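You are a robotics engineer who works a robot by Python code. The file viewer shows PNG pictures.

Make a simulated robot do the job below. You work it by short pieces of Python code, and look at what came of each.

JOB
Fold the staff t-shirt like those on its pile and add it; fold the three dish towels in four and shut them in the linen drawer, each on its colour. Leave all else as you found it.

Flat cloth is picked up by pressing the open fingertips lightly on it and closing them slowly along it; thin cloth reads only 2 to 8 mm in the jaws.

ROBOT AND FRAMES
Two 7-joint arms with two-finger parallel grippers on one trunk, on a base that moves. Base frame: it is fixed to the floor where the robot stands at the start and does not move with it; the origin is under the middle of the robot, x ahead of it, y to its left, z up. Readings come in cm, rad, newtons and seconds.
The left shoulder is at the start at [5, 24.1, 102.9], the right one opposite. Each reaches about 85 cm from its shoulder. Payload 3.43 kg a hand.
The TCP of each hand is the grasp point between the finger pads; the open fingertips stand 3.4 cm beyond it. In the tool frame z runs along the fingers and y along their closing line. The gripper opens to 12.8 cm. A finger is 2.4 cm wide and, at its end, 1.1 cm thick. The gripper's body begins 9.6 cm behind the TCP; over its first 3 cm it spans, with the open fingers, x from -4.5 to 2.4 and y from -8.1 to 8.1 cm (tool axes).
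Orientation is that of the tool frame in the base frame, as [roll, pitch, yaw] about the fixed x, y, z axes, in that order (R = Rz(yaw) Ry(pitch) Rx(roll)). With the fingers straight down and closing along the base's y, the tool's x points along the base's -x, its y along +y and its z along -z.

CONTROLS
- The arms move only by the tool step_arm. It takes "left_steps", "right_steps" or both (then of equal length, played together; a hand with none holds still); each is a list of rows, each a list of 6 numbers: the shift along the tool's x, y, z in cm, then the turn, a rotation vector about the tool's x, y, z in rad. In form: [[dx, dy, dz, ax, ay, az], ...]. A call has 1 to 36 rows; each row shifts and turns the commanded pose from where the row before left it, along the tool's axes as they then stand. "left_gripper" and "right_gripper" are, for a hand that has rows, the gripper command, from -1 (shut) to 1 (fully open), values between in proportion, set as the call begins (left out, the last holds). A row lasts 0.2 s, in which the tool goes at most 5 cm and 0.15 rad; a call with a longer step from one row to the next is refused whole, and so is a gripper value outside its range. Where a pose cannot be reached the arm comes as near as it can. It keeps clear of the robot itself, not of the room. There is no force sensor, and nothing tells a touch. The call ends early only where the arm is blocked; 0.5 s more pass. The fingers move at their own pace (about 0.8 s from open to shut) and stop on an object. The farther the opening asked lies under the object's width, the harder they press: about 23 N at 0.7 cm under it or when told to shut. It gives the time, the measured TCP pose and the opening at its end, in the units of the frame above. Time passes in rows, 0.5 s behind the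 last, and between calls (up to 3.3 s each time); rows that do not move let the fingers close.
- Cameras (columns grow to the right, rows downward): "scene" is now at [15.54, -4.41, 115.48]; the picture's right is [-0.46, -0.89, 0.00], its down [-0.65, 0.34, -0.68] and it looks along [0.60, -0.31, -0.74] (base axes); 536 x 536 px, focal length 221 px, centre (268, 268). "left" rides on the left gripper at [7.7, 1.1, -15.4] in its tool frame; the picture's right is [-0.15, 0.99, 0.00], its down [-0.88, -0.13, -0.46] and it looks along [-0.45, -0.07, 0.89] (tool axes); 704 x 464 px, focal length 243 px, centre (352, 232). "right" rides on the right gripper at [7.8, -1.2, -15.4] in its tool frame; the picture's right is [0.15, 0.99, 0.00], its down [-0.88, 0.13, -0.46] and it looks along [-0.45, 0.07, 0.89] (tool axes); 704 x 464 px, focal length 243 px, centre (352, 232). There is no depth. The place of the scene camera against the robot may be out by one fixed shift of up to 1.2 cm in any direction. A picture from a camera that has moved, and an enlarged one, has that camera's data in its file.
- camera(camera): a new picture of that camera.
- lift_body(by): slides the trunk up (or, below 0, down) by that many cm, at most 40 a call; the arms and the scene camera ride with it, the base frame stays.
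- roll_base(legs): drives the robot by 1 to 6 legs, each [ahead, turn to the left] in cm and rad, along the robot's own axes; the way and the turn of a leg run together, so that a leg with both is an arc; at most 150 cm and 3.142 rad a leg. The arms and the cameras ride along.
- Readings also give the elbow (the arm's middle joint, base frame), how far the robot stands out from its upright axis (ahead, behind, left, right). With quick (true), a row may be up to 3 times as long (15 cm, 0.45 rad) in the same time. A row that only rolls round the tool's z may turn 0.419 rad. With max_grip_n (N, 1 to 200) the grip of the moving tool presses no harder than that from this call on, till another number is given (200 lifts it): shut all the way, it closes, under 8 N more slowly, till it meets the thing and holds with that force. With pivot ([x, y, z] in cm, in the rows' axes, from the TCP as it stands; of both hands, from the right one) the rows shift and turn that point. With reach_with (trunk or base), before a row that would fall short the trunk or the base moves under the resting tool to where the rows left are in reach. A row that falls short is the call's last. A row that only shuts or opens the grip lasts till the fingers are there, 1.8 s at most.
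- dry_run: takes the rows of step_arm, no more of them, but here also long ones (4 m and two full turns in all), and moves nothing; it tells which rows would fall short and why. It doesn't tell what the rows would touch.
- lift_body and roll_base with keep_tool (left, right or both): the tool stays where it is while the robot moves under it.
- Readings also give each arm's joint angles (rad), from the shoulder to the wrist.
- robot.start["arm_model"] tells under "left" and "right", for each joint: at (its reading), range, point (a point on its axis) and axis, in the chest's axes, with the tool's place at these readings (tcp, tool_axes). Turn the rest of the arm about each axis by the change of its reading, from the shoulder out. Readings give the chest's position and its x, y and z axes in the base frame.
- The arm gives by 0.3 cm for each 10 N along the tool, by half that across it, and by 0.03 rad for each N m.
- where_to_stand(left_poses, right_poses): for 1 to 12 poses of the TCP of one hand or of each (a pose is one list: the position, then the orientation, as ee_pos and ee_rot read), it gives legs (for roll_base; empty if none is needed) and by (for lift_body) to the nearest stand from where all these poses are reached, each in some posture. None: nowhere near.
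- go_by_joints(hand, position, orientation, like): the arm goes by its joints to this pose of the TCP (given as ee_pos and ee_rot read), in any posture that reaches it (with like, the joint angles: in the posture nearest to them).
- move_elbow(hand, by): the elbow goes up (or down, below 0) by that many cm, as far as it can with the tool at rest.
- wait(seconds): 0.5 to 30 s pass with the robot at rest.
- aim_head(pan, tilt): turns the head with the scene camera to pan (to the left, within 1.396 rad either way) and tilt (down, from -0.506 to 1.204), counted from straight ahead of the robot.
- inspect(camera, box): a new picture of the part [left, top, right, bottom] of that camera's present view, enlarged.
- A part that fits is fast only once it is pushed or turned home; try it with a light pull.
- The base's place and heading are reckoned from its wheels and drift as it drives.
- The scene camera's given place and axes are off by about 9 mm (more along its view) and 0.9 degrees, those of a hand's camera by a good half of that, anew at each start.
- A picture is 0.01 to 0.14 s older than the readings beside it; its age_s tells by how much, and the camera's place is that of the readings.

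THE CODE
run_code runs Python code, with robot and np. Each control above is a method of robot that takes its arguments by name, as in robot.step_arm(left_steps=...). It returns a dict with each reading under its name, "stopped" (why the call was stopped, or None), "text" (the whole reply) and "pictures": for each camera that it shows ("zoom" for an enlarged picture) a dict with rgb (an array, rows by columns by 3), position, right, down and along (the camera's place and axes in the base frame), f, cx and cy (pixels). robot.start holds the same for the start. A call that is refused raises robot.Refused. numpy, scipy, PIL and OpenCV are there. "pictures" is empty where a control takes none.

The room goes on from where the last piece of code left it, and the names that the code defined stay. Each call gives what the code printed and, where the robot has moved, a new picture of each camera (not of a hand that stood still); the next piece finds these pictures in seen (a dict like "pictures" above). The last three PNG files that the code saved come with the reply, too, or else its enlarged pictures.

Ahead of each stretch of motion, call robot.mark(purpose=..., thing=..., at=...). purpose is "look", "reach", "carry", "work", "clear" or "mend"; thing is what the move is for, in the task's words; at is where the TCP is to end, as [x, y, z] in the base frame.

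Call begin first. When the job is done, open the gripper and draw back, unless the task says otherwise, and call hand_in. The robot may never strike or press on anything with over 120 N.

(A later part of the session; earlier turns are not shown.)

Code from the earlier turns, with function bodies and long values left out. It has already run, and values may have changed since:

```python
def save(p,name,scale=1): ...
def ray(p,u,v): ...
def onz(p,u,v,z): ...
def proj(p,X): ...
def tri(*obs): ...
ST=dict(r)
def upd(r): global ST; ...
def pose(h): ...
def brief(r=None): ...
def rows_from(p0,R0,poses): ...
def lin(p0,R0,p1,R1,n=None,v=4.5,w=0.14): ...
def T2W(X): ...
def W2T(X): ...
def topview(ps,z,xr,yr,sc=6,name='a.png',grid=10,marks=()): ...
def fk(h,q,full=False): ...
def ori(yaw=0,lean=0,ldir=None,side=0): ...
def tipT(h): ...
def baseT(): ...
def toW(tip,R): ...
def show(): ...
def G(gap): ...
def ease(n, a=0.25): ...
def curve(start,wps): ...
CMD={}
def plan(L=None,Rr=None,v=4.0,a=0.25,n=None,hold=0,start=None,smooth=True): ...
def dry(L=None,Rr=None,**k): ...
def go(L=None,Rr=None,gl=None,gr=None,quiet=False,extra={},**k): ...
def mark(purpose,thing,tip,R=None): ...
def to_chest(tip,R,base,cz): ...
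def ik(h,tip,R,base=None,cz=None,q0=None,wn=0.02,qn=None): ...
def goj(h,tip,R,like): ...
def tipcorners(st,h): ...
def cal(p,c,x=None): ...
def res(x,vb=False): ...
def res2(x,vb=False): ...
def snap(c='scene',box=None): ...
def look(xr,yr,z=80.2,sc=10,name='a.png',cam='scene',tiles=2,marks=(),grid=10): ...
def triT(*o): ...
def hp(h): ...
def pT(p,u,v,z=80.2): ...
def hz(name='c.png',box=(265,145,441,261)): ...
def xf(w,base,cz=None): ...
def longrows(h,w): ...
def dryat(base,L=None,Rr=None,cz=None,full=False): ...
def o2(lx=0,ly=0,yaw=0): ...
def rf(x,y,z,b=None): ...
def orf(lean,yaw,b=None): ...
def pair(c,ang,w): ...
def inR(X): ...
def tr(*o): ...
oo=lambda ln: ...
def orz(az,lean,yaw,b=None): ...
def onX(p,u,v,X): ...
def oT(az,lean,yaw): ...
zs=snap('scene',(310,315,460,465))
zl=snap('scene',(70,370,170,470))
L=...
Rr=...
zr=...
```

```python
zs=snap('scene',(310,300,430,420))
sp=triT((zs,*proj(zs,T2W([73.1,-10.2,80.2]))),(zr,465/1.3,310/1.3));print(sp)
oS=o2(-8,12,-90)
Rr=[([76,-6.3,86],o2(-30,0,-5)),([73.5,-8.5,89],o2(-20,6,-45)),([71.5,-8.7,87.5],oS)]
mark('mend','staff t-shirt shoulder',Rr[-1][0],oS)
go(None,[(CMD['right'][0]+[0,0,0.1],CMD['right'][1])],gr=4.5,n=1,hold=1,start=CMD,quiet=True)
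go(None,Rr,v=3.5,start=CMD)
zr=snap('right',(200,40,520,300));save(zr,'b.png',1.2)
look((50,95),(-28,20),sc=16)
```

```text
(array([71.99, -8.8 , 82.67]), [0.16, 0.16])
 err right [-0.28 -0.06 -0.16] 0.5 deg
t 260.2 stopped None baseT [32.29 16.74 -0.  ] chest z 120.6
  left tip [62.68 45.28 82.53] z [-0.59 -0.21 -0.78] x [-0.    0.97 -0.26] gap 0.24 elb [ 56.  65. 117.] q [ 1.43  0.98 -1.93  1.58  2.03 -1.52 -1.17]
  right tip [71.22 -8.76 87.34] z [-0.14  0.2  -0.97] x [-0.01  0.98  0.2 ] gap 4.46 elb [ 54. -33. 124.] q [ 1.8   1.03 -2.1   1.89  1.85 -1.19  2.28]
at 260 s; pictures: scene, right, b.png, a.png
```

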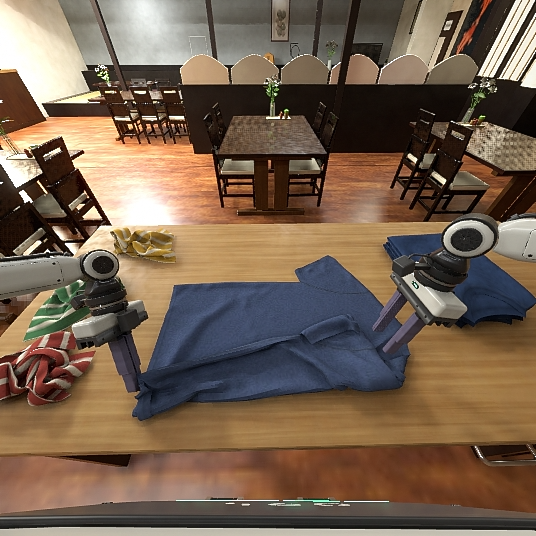

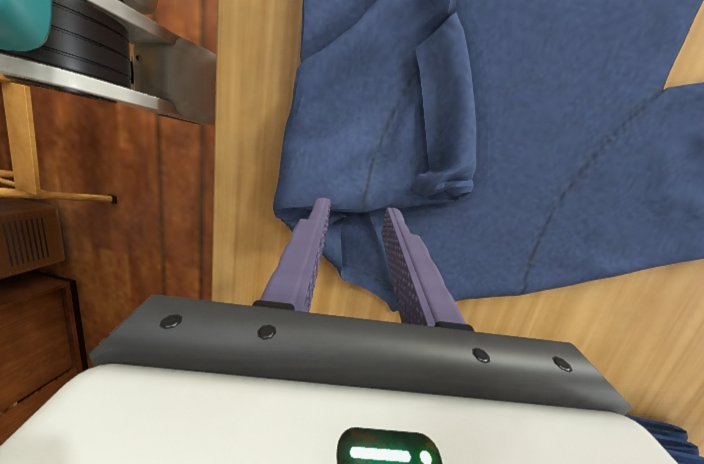

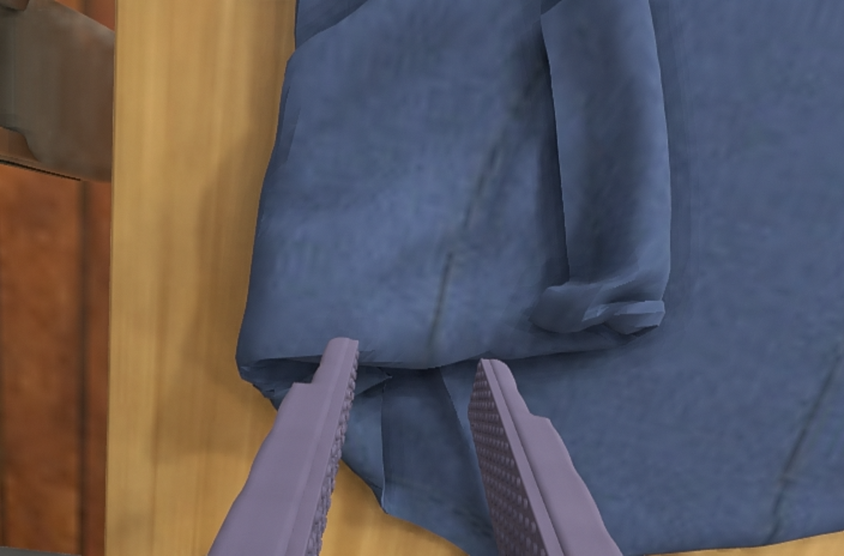

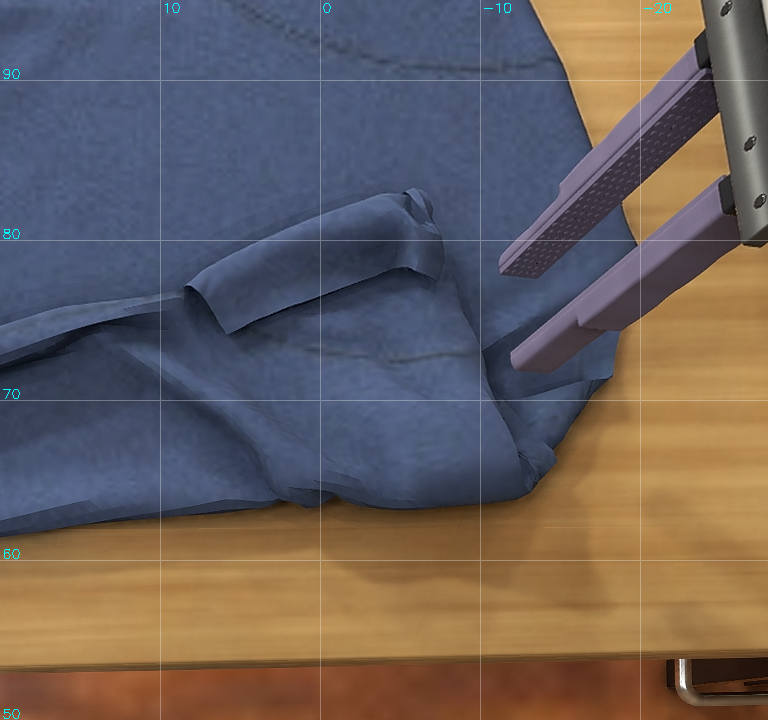

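```python
print(triT((snap('scene',(310,300,430,420)),*proj(zs,T2W([73.1,-9.8,80.2]))),(zr,432/1.2,366/1.2)))
oS=o2(0,12,-90)
mark('mend','staff t-shirt shoulder',[71.9,-7.8,80.6],oS)
go(None,[([71.9,-8.0,83.5],oS),([71.9,-7.8,80.55],oS)],v=2,start=CMD,quiet=True)
print(tipT('right')[0])
go(None,[([71.9,-7.8,80.6],oS)],gr=0,n=1,hold=5,start=CMD,quiet=True)
print(ST['right_finger_gap'])
go(None,[([70.5,-9,86],oS)],v=2,start=CMD)
zr=snap('right',(200,40,520,300));save(zr,'b.png',1.2)
zs=snap('scene',(290,290,440,440));save(zs,'a.png',1.4)
```

```text
(array([71.94, -9.27, 82.21]), [0.49, 0.49])
[71.68 -7.85 80.65]
0.59
 err right [-0.35 -0.25 -0.06] 0.7 deg
t 265.5 stopped None baseT [32.29 16.74 -0.  ] chest z 120.71
  left tip [62.68 45.29 82.52] z [-0.59 -0.21 -0.78] x [-0.    0.97 -0.26] gap 0.24 elb [ 56.  65. 117.] q [ 1.43  0.98 -1.93  1.57  2.03 -1.52 -1.17]
  right tip [70.15 -9.25 85.94] z [-0.01  0.21 -0.98] x [-0.01  0.98  0.21] gap 0.56 elb [ 52. -35. 123.] q [ 1.82  1.14 -2.15  2.05  1.65 -1.05  2.38]
at 266 s; pictures: scene, right, b.png, a.png
```

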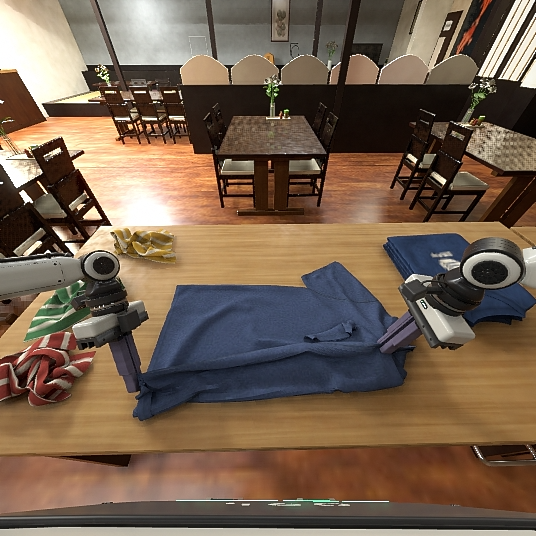

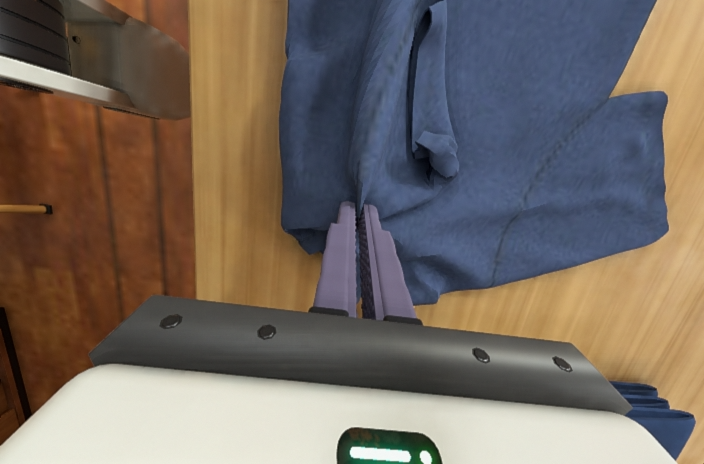

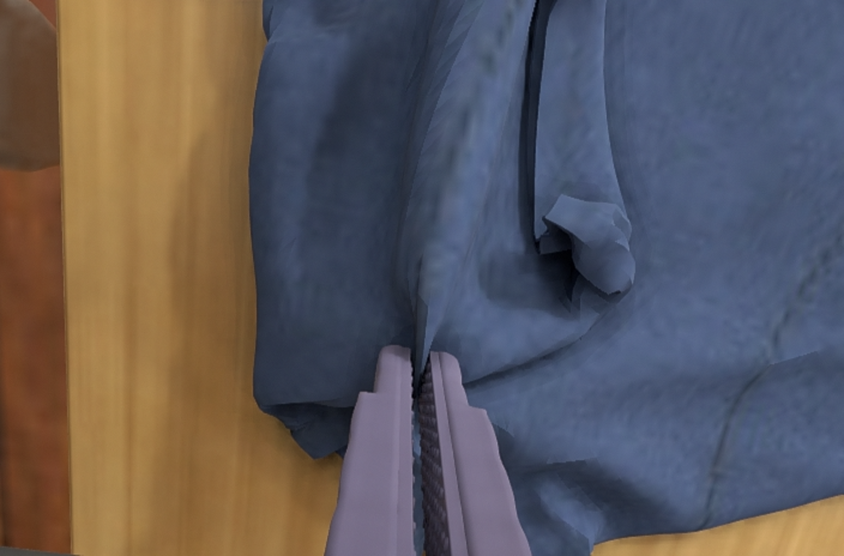

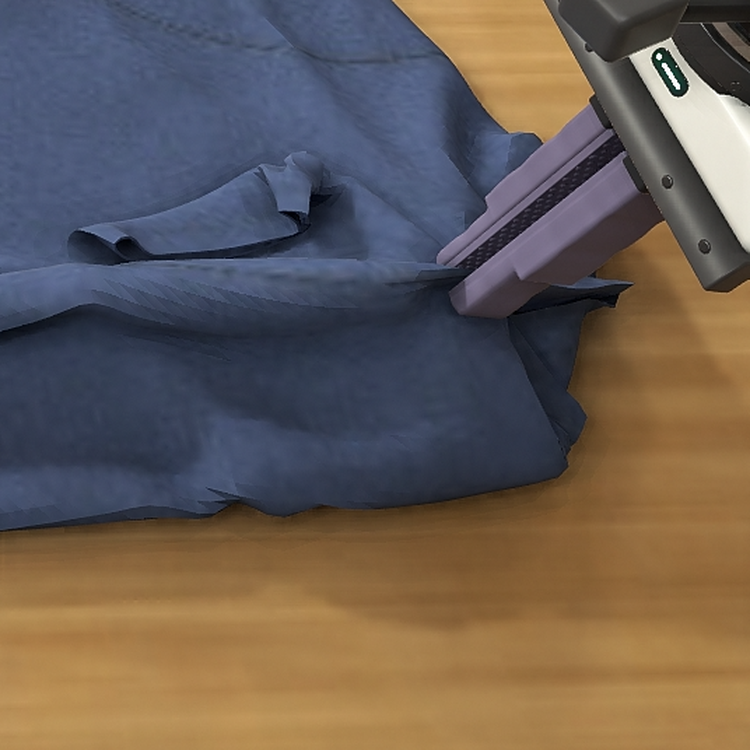

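```python
look((48,115),(-32,55),sc=10)
zl=snap('scene',(105,345,195,435));save(zl,'c.png',1.3)
zl2=snap('left',(270,160,450,280));save(zl2,'b.png',1.0)
```

```text
at 266 s; pictures: a.png, c.png, b.png
```

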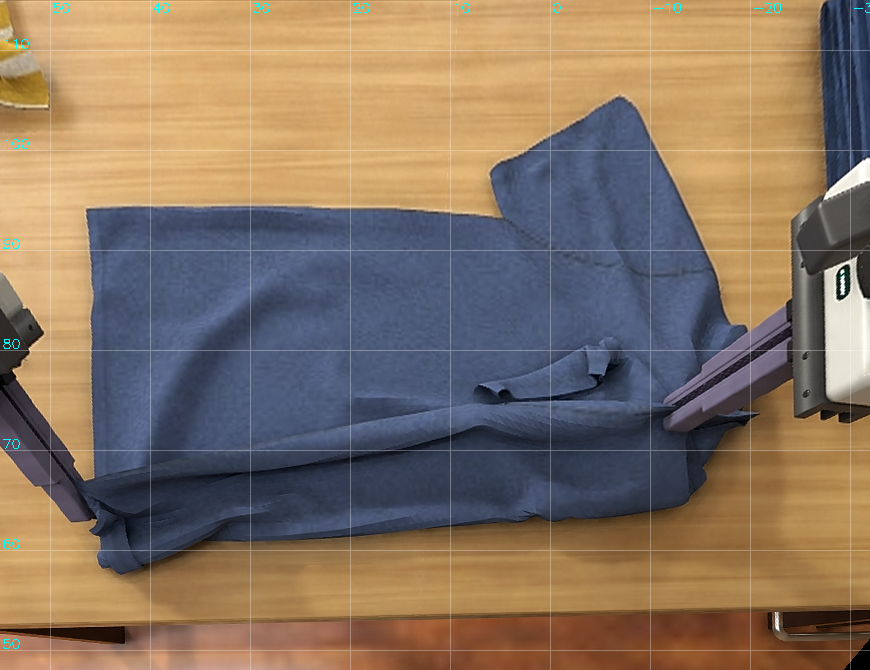

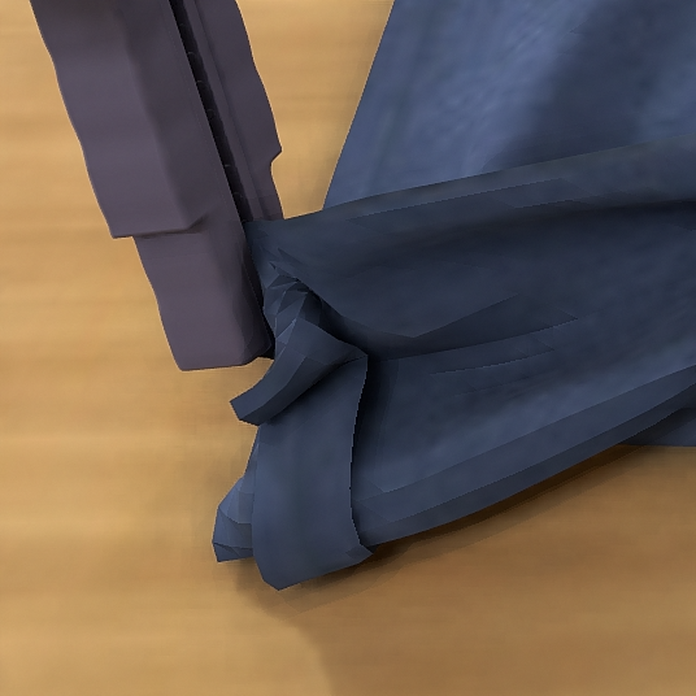

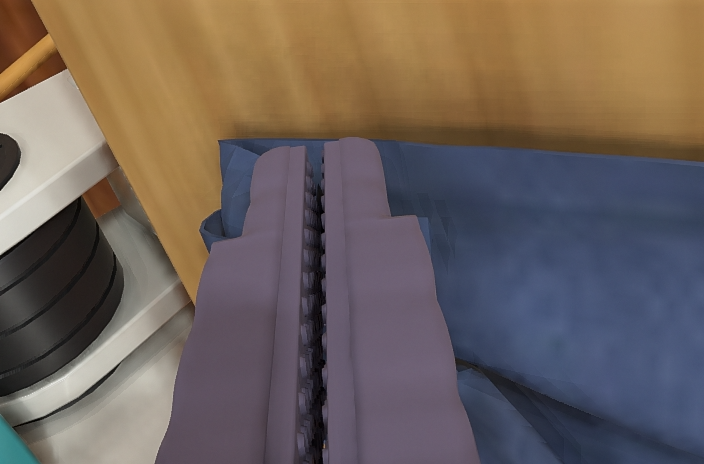

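```python
oS=o2(0,12,-90)
mark('mend','staff t-shirt shoulder',[63.8,-11.3,86.5],oS)
go(None,[([71.5,-8.5,83],oS)],v=2.5,start=CMD,quiet=True)
go(None,[([71.5,-8.5,83.2],oS)],gr=4.5,n=1,hold=1,start=CMD,quiet=True)
go(None,[([70.5,-9.5,87],oS),([63.8,-11.3,87],o2(-3,14,-90))],v=3,start=CMD)
zr=snap('right',(220,80,500,300));save(zr,'b.png',1.2)
zs=snap('scene',(320,310,440,430));save(zs,'a.png',1.4)
```

```text
err right [-0.25 -0.2  -0.01] 0.4 deg
t 268.8 stopped None baseT [32.29 16.74 -0.  ] chest z 120.71
  left tip [62.68 45.29 82.52] z [-0.59 -0.21 -0.78] x [-0.    0.97 -0.26] gap 0.24 elb [ 56.  65. 118.] q [ 1.43  0.98 -1.93  1.57  2.03 -1.52 -1.17]
  right tip [ 63.55 -11.5   86.99] z [-0.05  0.24 -0.97] x [-0.01  0.97  0.24] gap 4.45 elb [ 44. -38. 121.] q [ 1.82  1.4  -2.13  2.22  1.63 -1.16  2.32]
at 269 s; pictures: scene, right, b.png, a.png
```

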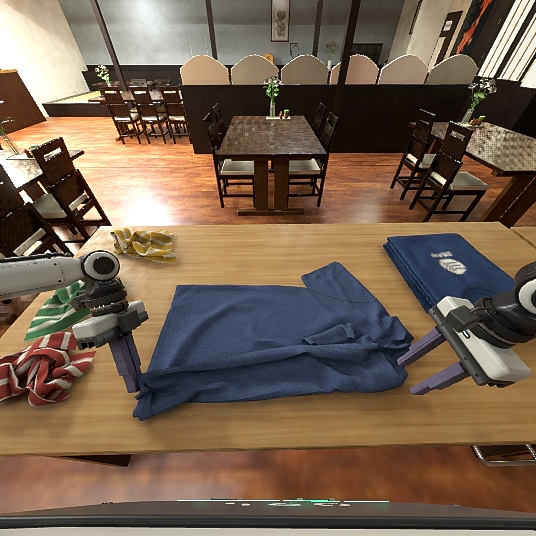

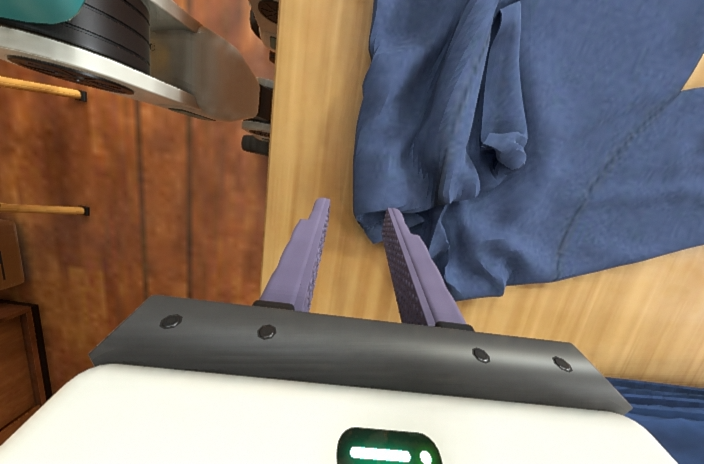

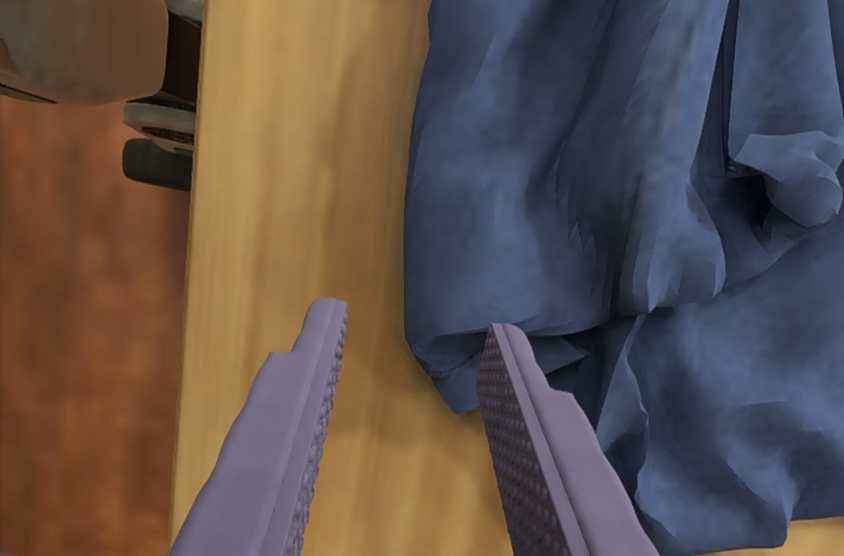

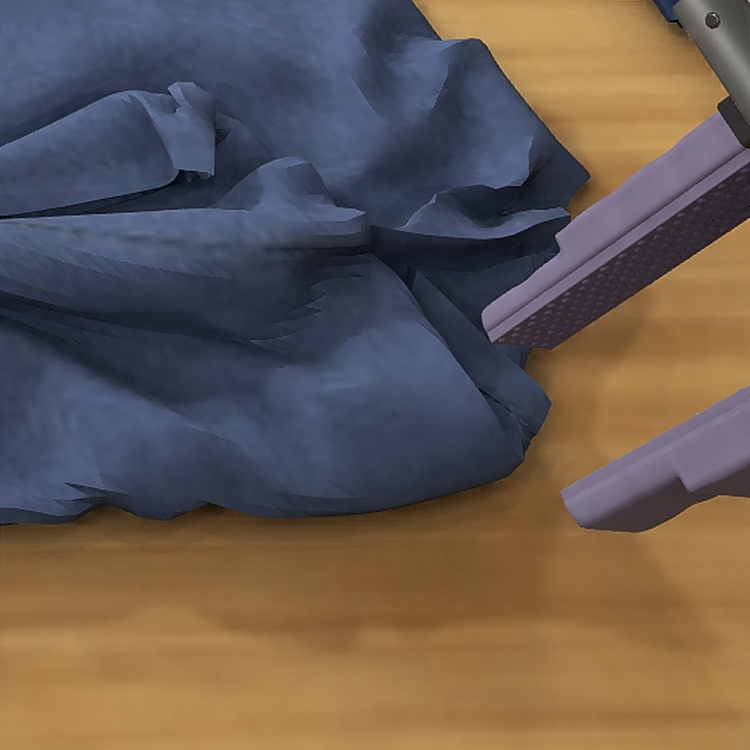

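```python
print('loop',triT((zs,520/1.4,462/1.4),(zr,408/1.2,345/1.2)))
print('seam',triT((zs,368/1.4,245/1.4),(zr,622/1.2,314/1.2)))
print('bit',triT((zs,550/1.4,402/1.4),(zr,457/1.2,414/1.2)))
print('collar',triT((zs,412/1.4,267/1.4),(zr,590/1.2,354/1.2)))
YR=-19.3
Lh=[([66,45.2,100],o2(-15,-15,-90)),([80,45.2,124],o2(35,-8,-90)),([100,45.2,140],oT(0,75,-90)),([113,45.2,141],oT(0,88,-90)),([99,45.2,131],oT(-5,70,-90)),([79,45.2,115.5],oT(-40,35,-50)),([67.8,45.2,103.5],o2(5,-22,-90)),([60.6,45.2,94.5],o2(-10,-22,-90)),([57.2,45.2,89.5],o2(-15,-22,-90))]
Rh=[([66,YR,92.5],o2(0,15,-90)),([80,YR,116.5],o2(35,8,-90)),([100,YR,132.5],oT(10,72,-105)),([113,YR,133.5],oT(10,85,-105)),([99.5,YR,123.5],oT(10,65,-105)),([80.6,YR,108],o2(30,12,-92)),([70.8,YR,96],o2(5,18,-90)),([64.6,YR,87],o2(-5,20,-90)),([61.5,YR,82],o2(-10,20,-90))]
print(dryat((32.29,16.74,0),Lh,Rh))
```

```text
loop (array([ 63.77, -12.29,  82.92]), [0.26, 0.26])
seam (array([71.76, -9.86, 82.45]), [0.15, 0.15])
bit (array([ 66.34, -15.14,  81.31]), [0.23, 0.23])
collar (array([ 71.2 , -11.7 ,  81.66]), [0.2, 0.2])
every row is in reach
at 269 s; pictures: scene
```

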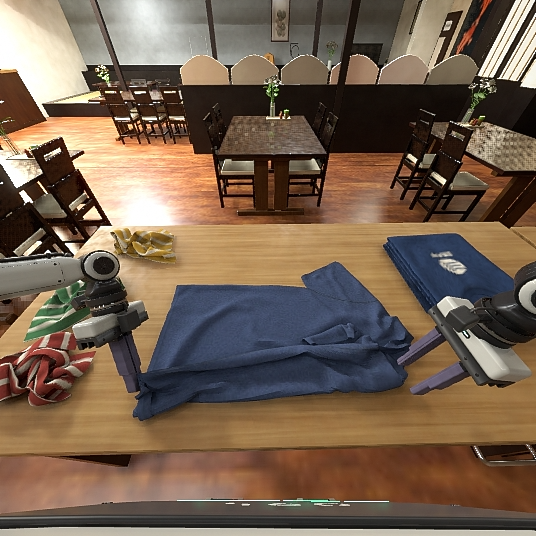

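```python
oS=o2(3,14,-90)
mark('mend','staff t-shirt shoulder',[64.9,-10.7,81.4],oS)
go(None,[([64.9,-11.0,84],oS),([65.0,-10.6,81.4],oS)],v=2,start=CMD,quiet=True)
print(tipT('right')[0])
go(None,[([65.0,-10.6,81.3],oS)],gr=0,n=1,hold=5,start=CMD,quiet=True)
print(ST['right_finger_gap'])
go([([63,45.2,88],o2(-28,-15,-90))],[([63,-16.5,87],o2(0,15,-90))],v=2,start=CMD)
zr=snap('right',(220,80,500,300));save(zr,'b.png',1.2)
zs=snap('scene',(310,300,470,460));save(zs,'a.png',1.4)
```

```text
[ 64.65 -10.72  81.2 ]
0.52
 err left [-0.08  0.04 -0.28] 0.4 deg
 err right [-0.25  0.02  0.1 ] 0.4 deg
t 272.7 stopped None baseT [32.29 16.74 -0.  ] chest z 120.86
  left tip [62.92 45.24 87.72] z [-0.47 -0.23 -0.85] x [ 0.    0.97 -0.26] gap 0.24 elb [ 52.  68. 120.] q [ 1.56  1.13 -1.87  1.8   1.99 -1.53 -1.04]
  right tip [ 62.75 -16.48  87.1 ] z [-0.    0.26 -0.97] x [-0.01  0.97  0.26] gap 0.52 elb [ 38. -39. 120.] q [ 1.73  1.6  -2.01  2.2   1.63 -1.21  2.11]
at 273 s; pictures: scene, right, left, b.png, a.png
```

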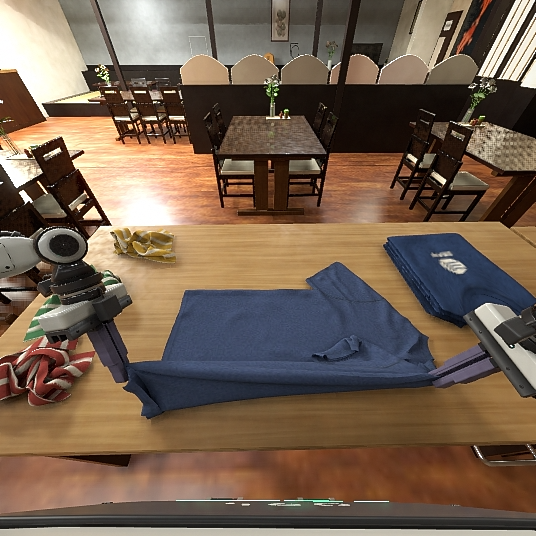

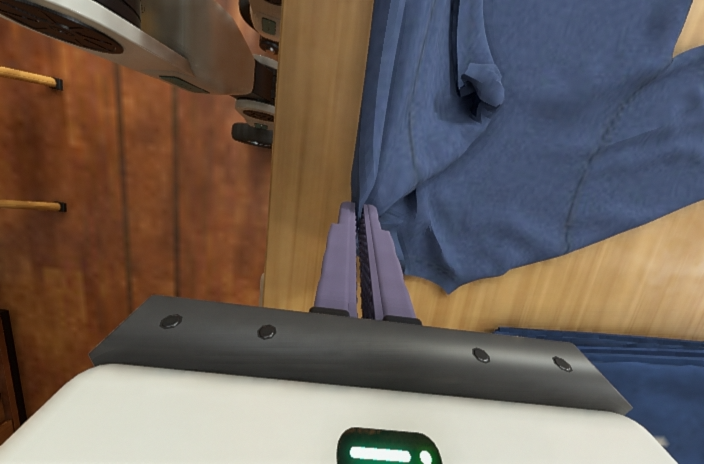

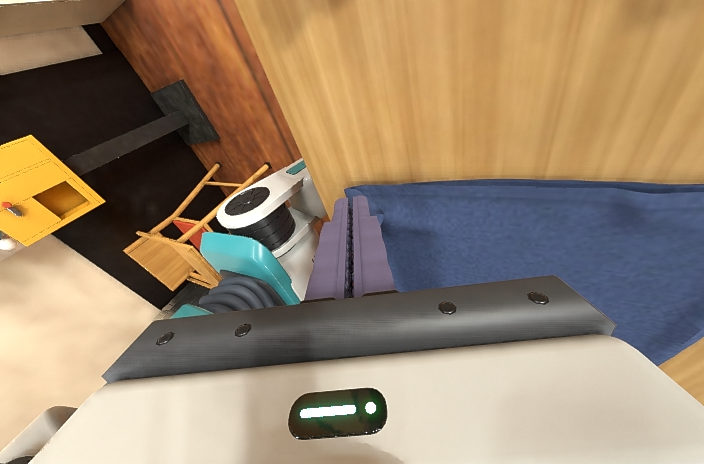

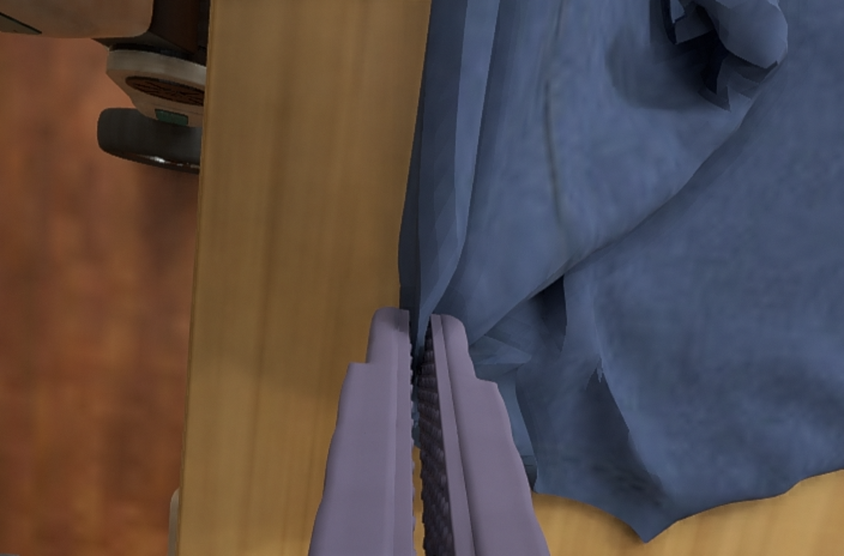

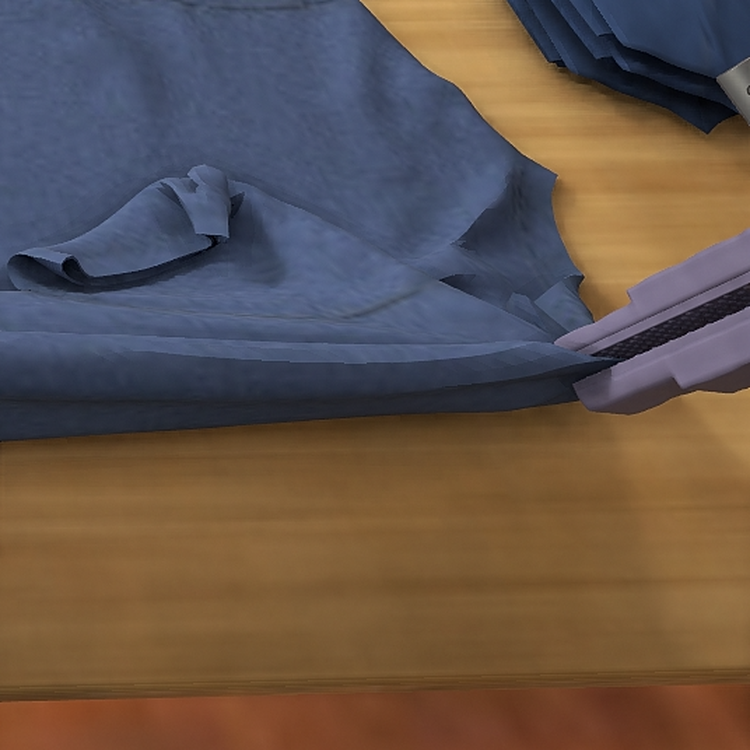

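```python
YR=-16.4
Lh=[([67,45.2,102],o2(-10,-15,-90)),([80,45.2,124],o2(35,-12,-90)),([100,45.2,139.5],oT(-8,75,-90)),([113,45.2,140.5],oT(-8,86,-90))]
Rh=[([67,YR,96],o2(5,15,-90)),([80,YR,116.5],o2(35,12,-90)),([100,YR,132],oT(12,72,-105)),([113,YR,133],oT(12,85,-105))]
if dry(Lh,Rh,v=4,start=CMD):
    mark('mend','staff t-shirt',Rh[-1][0],Rh[-1][1])
    go(Lh,Rh,v=4,start=CMD,hold=3)
    p=snap('scene');save(p,'a.png',1.6)
```

```text
23 rows: every row is in reach
 err left [-0.01 -0.12 -0.38] 0.5 deg
 err right [-0.24  0.3  -0.11] 0.9 deg
t 278.6 stopped None baseT [32.29 16.74 -0.  ] chest z 120.85
  left tip [112.99  45.08 140.12] z [ 0.99 -0.14 -0.08] x [0.14 0.99 0.  ] gap 0.23 elb [ 61.  59. 130.] q [ 1.93  0.7  -1.47  1.1   1.1  -0.57 -1.06]
  right tip [112.76 -16.1  132.89] z [ 0.97  0.22 -0.09] x [-0.19  0.95  0.25] gap 0.51 elb [ 58. -29. 127.] q [ 1.85  0.83 -1.55  1.14  1.37 -0.38  2.09]
at 279 s; pictures: scene, right, left, a.png
```

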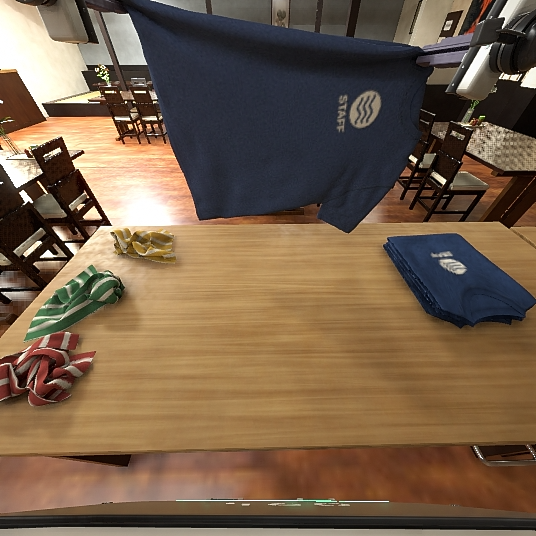

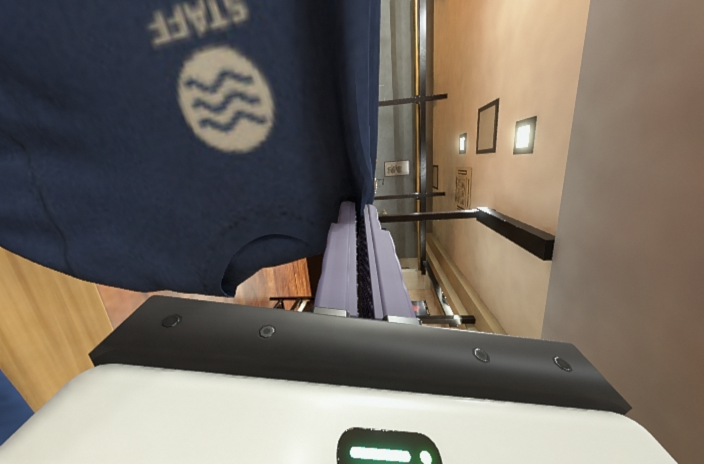

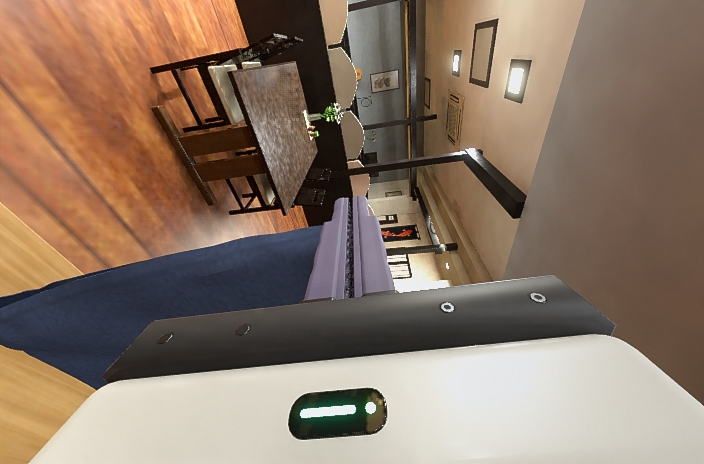

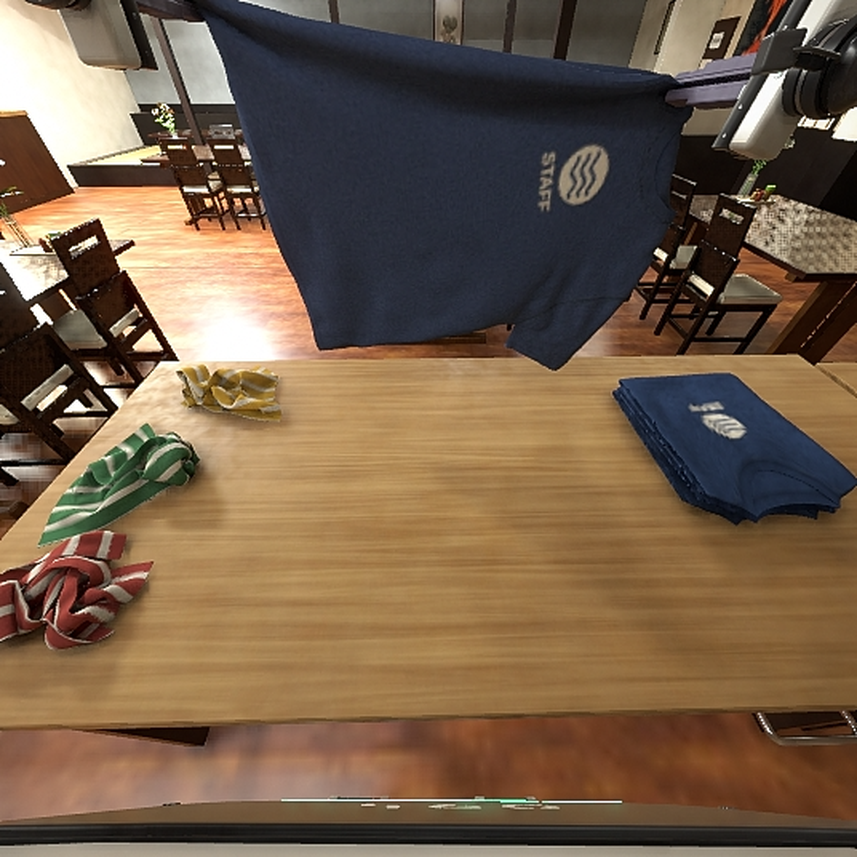

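```python
pr=snap('right')
lg=triT((p,584/1.6,175/1.6),(pr,226,99));print('logo',lg)
print('collar tip low',triT((p,672/1.6,213/1.6),(pr,225,293)))
print('far seam',triT((p,632/1.6,293/1.6),(pr,76,281)))
for X_ in (111,113):
  print(X_,[onX(p,u/1.6,v/1.6,X_).round(1) for u,v in [(318,349),(507,325),(556,370),(672,213),(690,108),(584,175),(546,182),(674,80)]])
```

```text
logo (array([112.99,  -6.53, 123.47]), [0.2, 0.2])
collar tip low (array([115.2 , -23.89, 117.97]), [0.33, 0.33])
far seam (array([111.54, -20.53, 105.94]), [0.27, 0.27])
111 [array([111. ,  40. ,  94.5]), array([111. ,   1.9,  99.9]), array([111. , -10.4,  89.3]), array([111. , -21. , 119.1]), array([111. , -17.5, 131.2]), array([111. ,  -5.7, 124. ]), array([111. ,  -0.3, 123.1]), array([111. , -14.1, 133.9])]
113 [array([113. ,  40.7,  93.2]), array([113. ,   1.4,  98.8]), array([113. , -11.2,  87.8]), array([113. , -22.2, 118.6]), array([113. , -18.5, 131.1]), array([113. ,  -6.4, 123.6]), array([113. ,  -0.9, 122.8]), array([113. , -15. , 133.9])]
at 282 s; pictures: none, as the robot has not moved
```

```python
YR=-15.5
Lh=[([111.5,45.2,137],oT(-8,85,-90)),([102,45.2,131.5],oT(-8,72,-90)),([90.5,45.2,125.4],o2(55,-10,-90)),([81,45.2,119],o2(35,-12,-90)),([70.7,45.2,107.2],o2(15,-18,-90)),([63.3,45.2,97.8],o2(0,-22,-90)),([58.2,45.2,91],o2(-10,-22,-90))]
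Rh=[([111.5,YR,127.5],oT(12,83,-105)),([103,YR,120.5],oT(12,70,-103)),([92,YR,114],o2(52,13,-95)),([82.9,YR,107.5],o2(35,14,-90)),([73.1,YR,96],o2(22,18,-90)),([66.9,YR,87],o2(20,20,-90)),([63.9,YR,82.2],o2(22,20,-90))]
L2_=[([58.5,45.2,88],o2(-18,-20,-90)),([61,45.2,85.8],o2(-28,-17,-90)),([63,45.2,83.6],o2(-36,-15,-90))]
if dry(Lh,Rh,v=3.2,start=CMD):
    mark('work','staff t-shirt',Rh[-1][0],Rh[-1][1])
    go(Lh,Rh,v=3.2,start=CMD,quiet=True)
    go(L2_,None,v=2.2,start=CMD)
    look((48,120),(-32,55),sc=10)
```

```text
28 rows: every row is in reach
 err left [-0.17 -0.06 -0.08] 0.4 deg
t 294.3 stopped None baseT [32.29 16.74 -0.  ] chest z 120.84
  left tip [62.83 45.14 83.52] z [-0.59 -0.21 -0.78] x [-0.    0.97 -0.26] gap 0.24 elb [ 56.  65. 118.] q [ 1.47  0.98 -1.95  1.58  2.05 -1.54 -1.16]
  right tip [ 63.85 -15.68  82.13] z [ 0.37  0.32 -0.87] x [-0.01  0.94  0.34] gap 0.52 elb [ 31. -38. 120.] q [ 1.51  1.81 -2.16  2.33  1.18 -0.6   2.2 ]
at 294 s; pictures: scene, right, left, a.png
```

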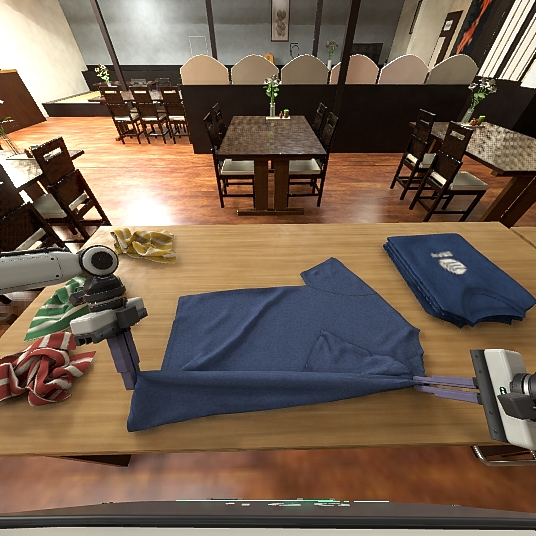

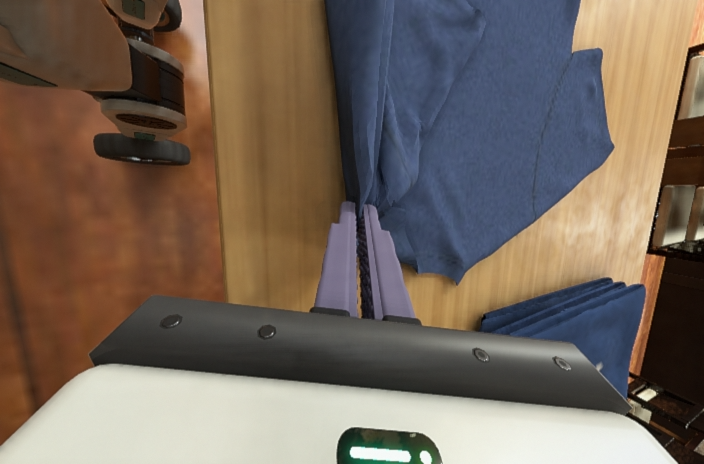

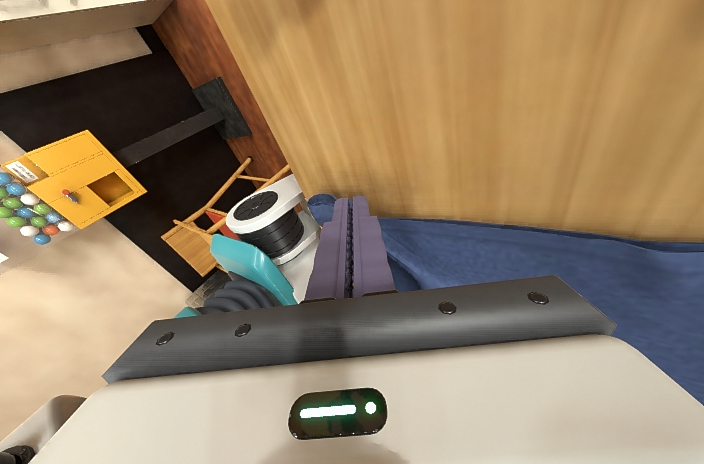

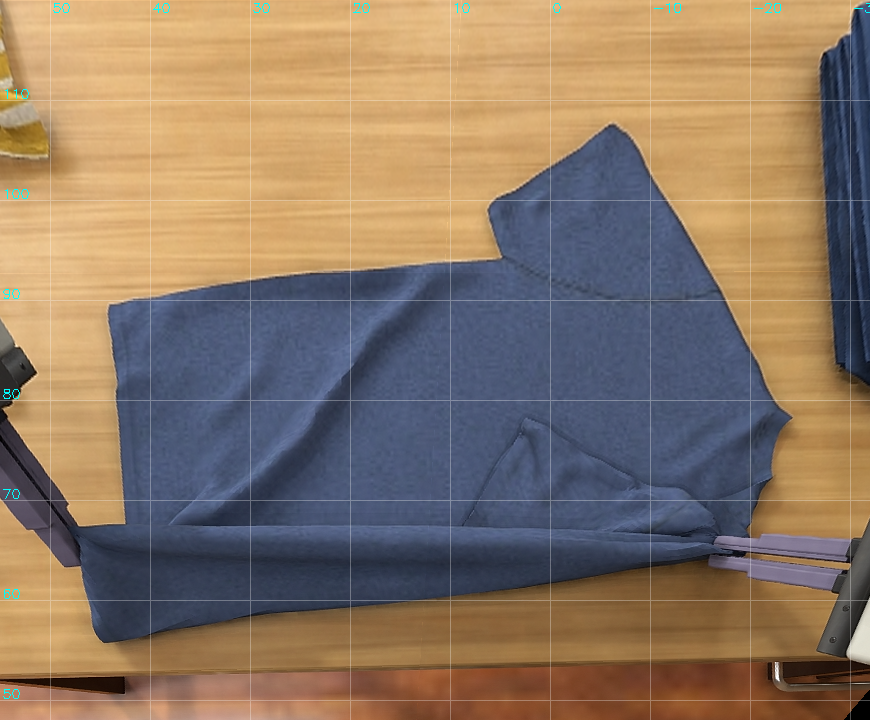

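```python
zr=snap('right',(320,0,560,290));save(zr,'b.png',1.3)
zs=snap('scene',(300,300,440,440));save(zs,'a.png',1.5)
```

```text
at 294 s; pictures: b.png, a.png
```

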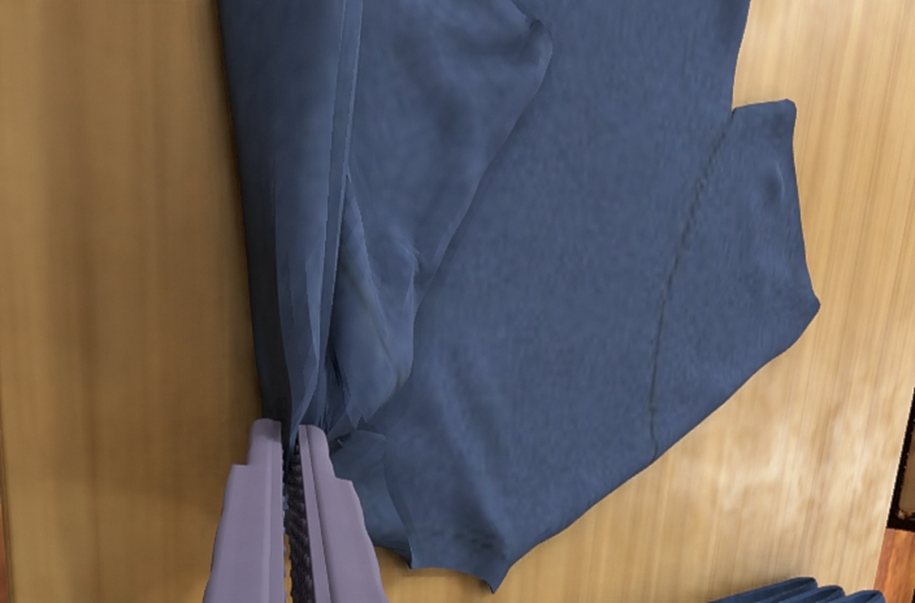

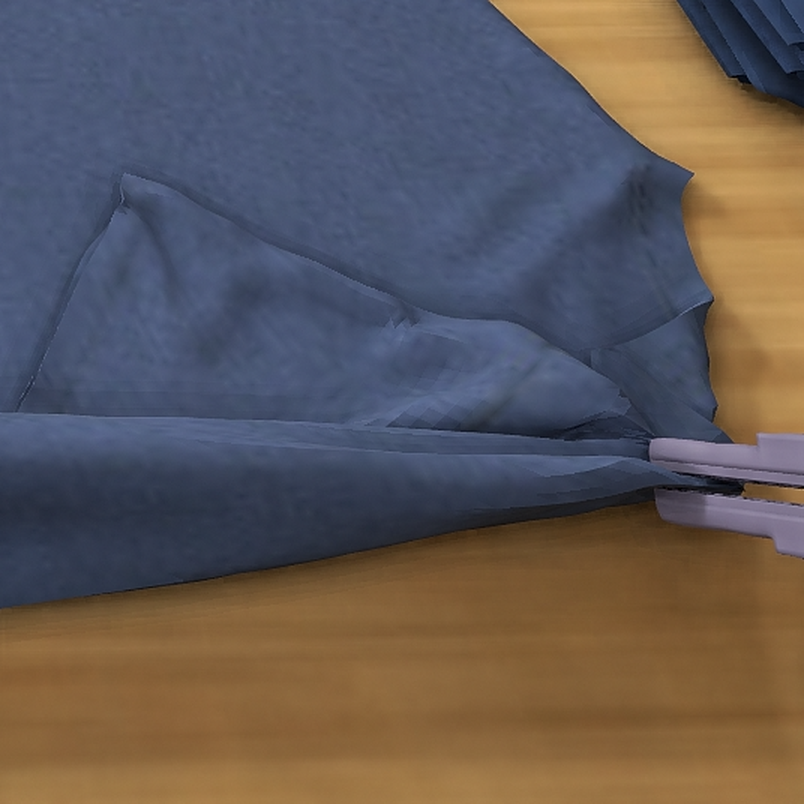

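```python
print('seam',triT((zs,552/1.5,347/1.5),(zr,402/1.3,380/1.3)))
print('corner',triT((zs,124/1.5,175/1.5),(zr,548/1.3,32/1.3)))
oS=o2(3,14,-90)
mark('mend','staff t-shirt shoulder',[69,-12,86.5],oS)
go(None,[([63.6,-15.4,81.8],o2(22,20,-90))],gr=4,n=1,hold=1,start=CMD,quiet=True)
go(None,[([63.3,-16,86],o2(16,18,-90)),([69,-12.3,87],oS)],v=3,start=CMD)
zr=snap('right',(220,80,500,300));save(zr,'b.png',1.2)
zs=snap('scene',(320,310,440,430));save(zs,'a.png',1.4)
```

```text
seam (array([ 69.21, -13.  ,  82.25]), [0.08, 0.08])
corner (array([77.16,  3.06, 81.3 ]), [0.35, 0.35])
 err right [-0.47  0.08  0.19] 0.6 deg
t 296.8 stopped None baseT [32.28 16.74 -0.  ] chest z 120.84
  left tip [62.79 45.13 83.5 ] z [-0.59 -0.21 -0.78] x [-0.    0.97 -0.26] gap 0.24 elb [ 56.  65. 118.] q [ 1.47  0.98 -1.95  1.58  2.05 -1.53 -1.16]
  right tip [ 68.53 -12.22  87.19] z [ 0.04  0.24 -0.97] x [-0.01  0.97  0.24] gap 3.99 elb [ 45. -38. 120.] q [ 1.58  1.37 -1.85  2.13  1.58 -1.15  2.29]
at 297 s; pictures: scene, right, b.png, a.png
```

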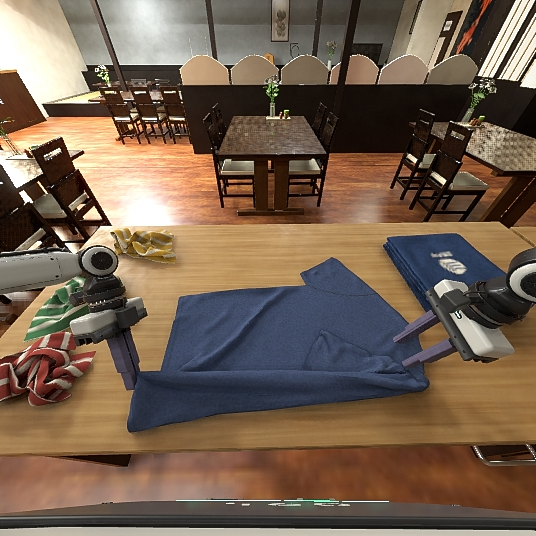

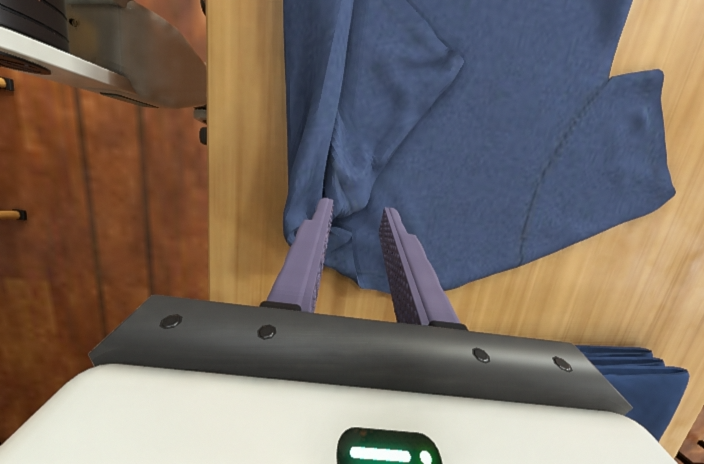

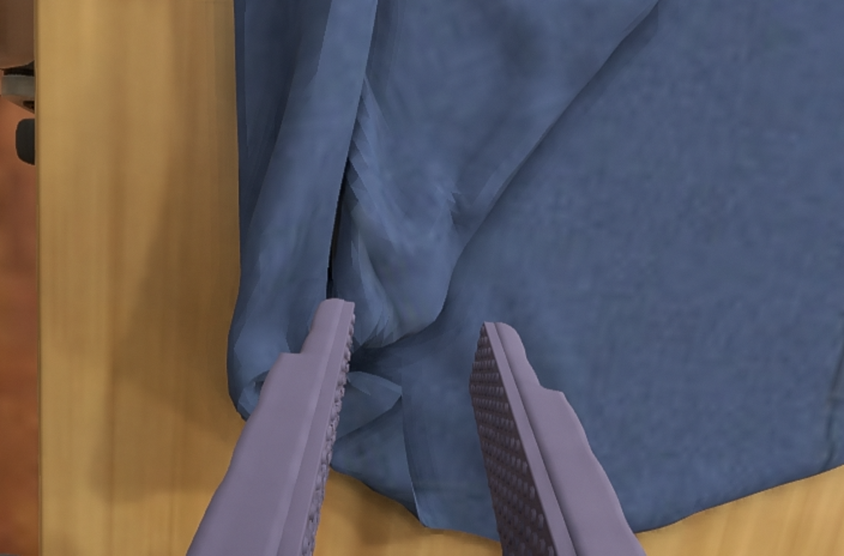

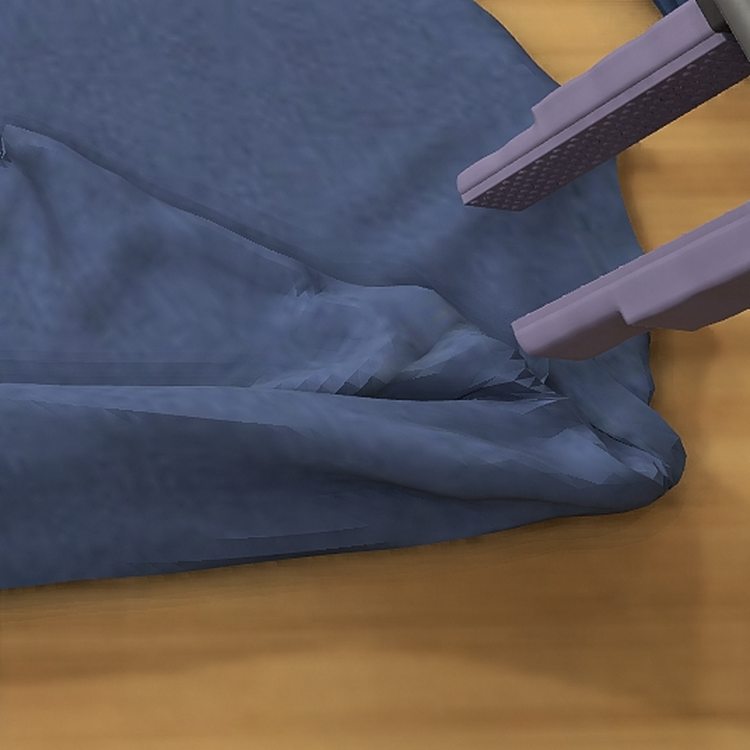

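```python
print('c',triT((zs,432/1.4,288/1.4),(zr,440/1.2,318/1.2)))
print('seam',triT((zs,475/1.4,328/1.4),(zr,412/1.2,335/1.2)))
print('valley',pT(zr,335/1.2,260/1.2,82))
oS=o2(0,12,-90)
mark('mend','staff t-shirt shoulder',[68.5,-11.3,81.3],oS)
go(None,[([68.7,-11.7,84],oS),([68.6,-11.3,81.3],oS)],v=2,start=CMD,quiet=True)
print(tipT('right')[0])
go(None,[([68.6,-11.3,81.25],oS)],gr=0,n=1,hold=4,start=CMD,quiet=True)
print(ST['right_finger_gap'])
go(None,[([67,-12.5,87],oS)],v=2,start=CMD)
zr=snap('right',(220,80,500,300));save(zr,'b.png',1.2)
zs=snap('scene',(300,280,460,440));save(zs,'a.png',1.4)
```

```text
c (array([ 70.28, -12.03,  82.01]), [0.15, 0.15])
seam (array([ 69.07, -13.03,  81.83]), [0.1, 0.1])
valley [ 65.71 -10.44  82.  ]
[ 68.3  -11.48  81.31]
0.45
 err right [-0.04 -0.17 -0.14] 0.7 deg
t 300.8 stopped None baseT [32.29 16.74 -0.  ] chest z 120.83
  left tip [62.81 45.15 83.48] z [-0.59 -0.21 -0.78] x [-0.    0.97 -0.26] gap 0.24 elb [ 56.  65. 118.] q [ 1.47  0.98 -1.95  1.58  2.05 -1.53 -1.16]
  right tip [ 66.96 -12.67  86.86] z [-0.    0.2  -0.98] x [-0.01  0.98  0.2 ] gap 0.42 elb [ 45. -38. 121.] q [ 1.61  1.36 -1.87  2.15  1.59 -1.2   2.31]
at 302 s; pictures: scene, right, b.png, a.png
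```

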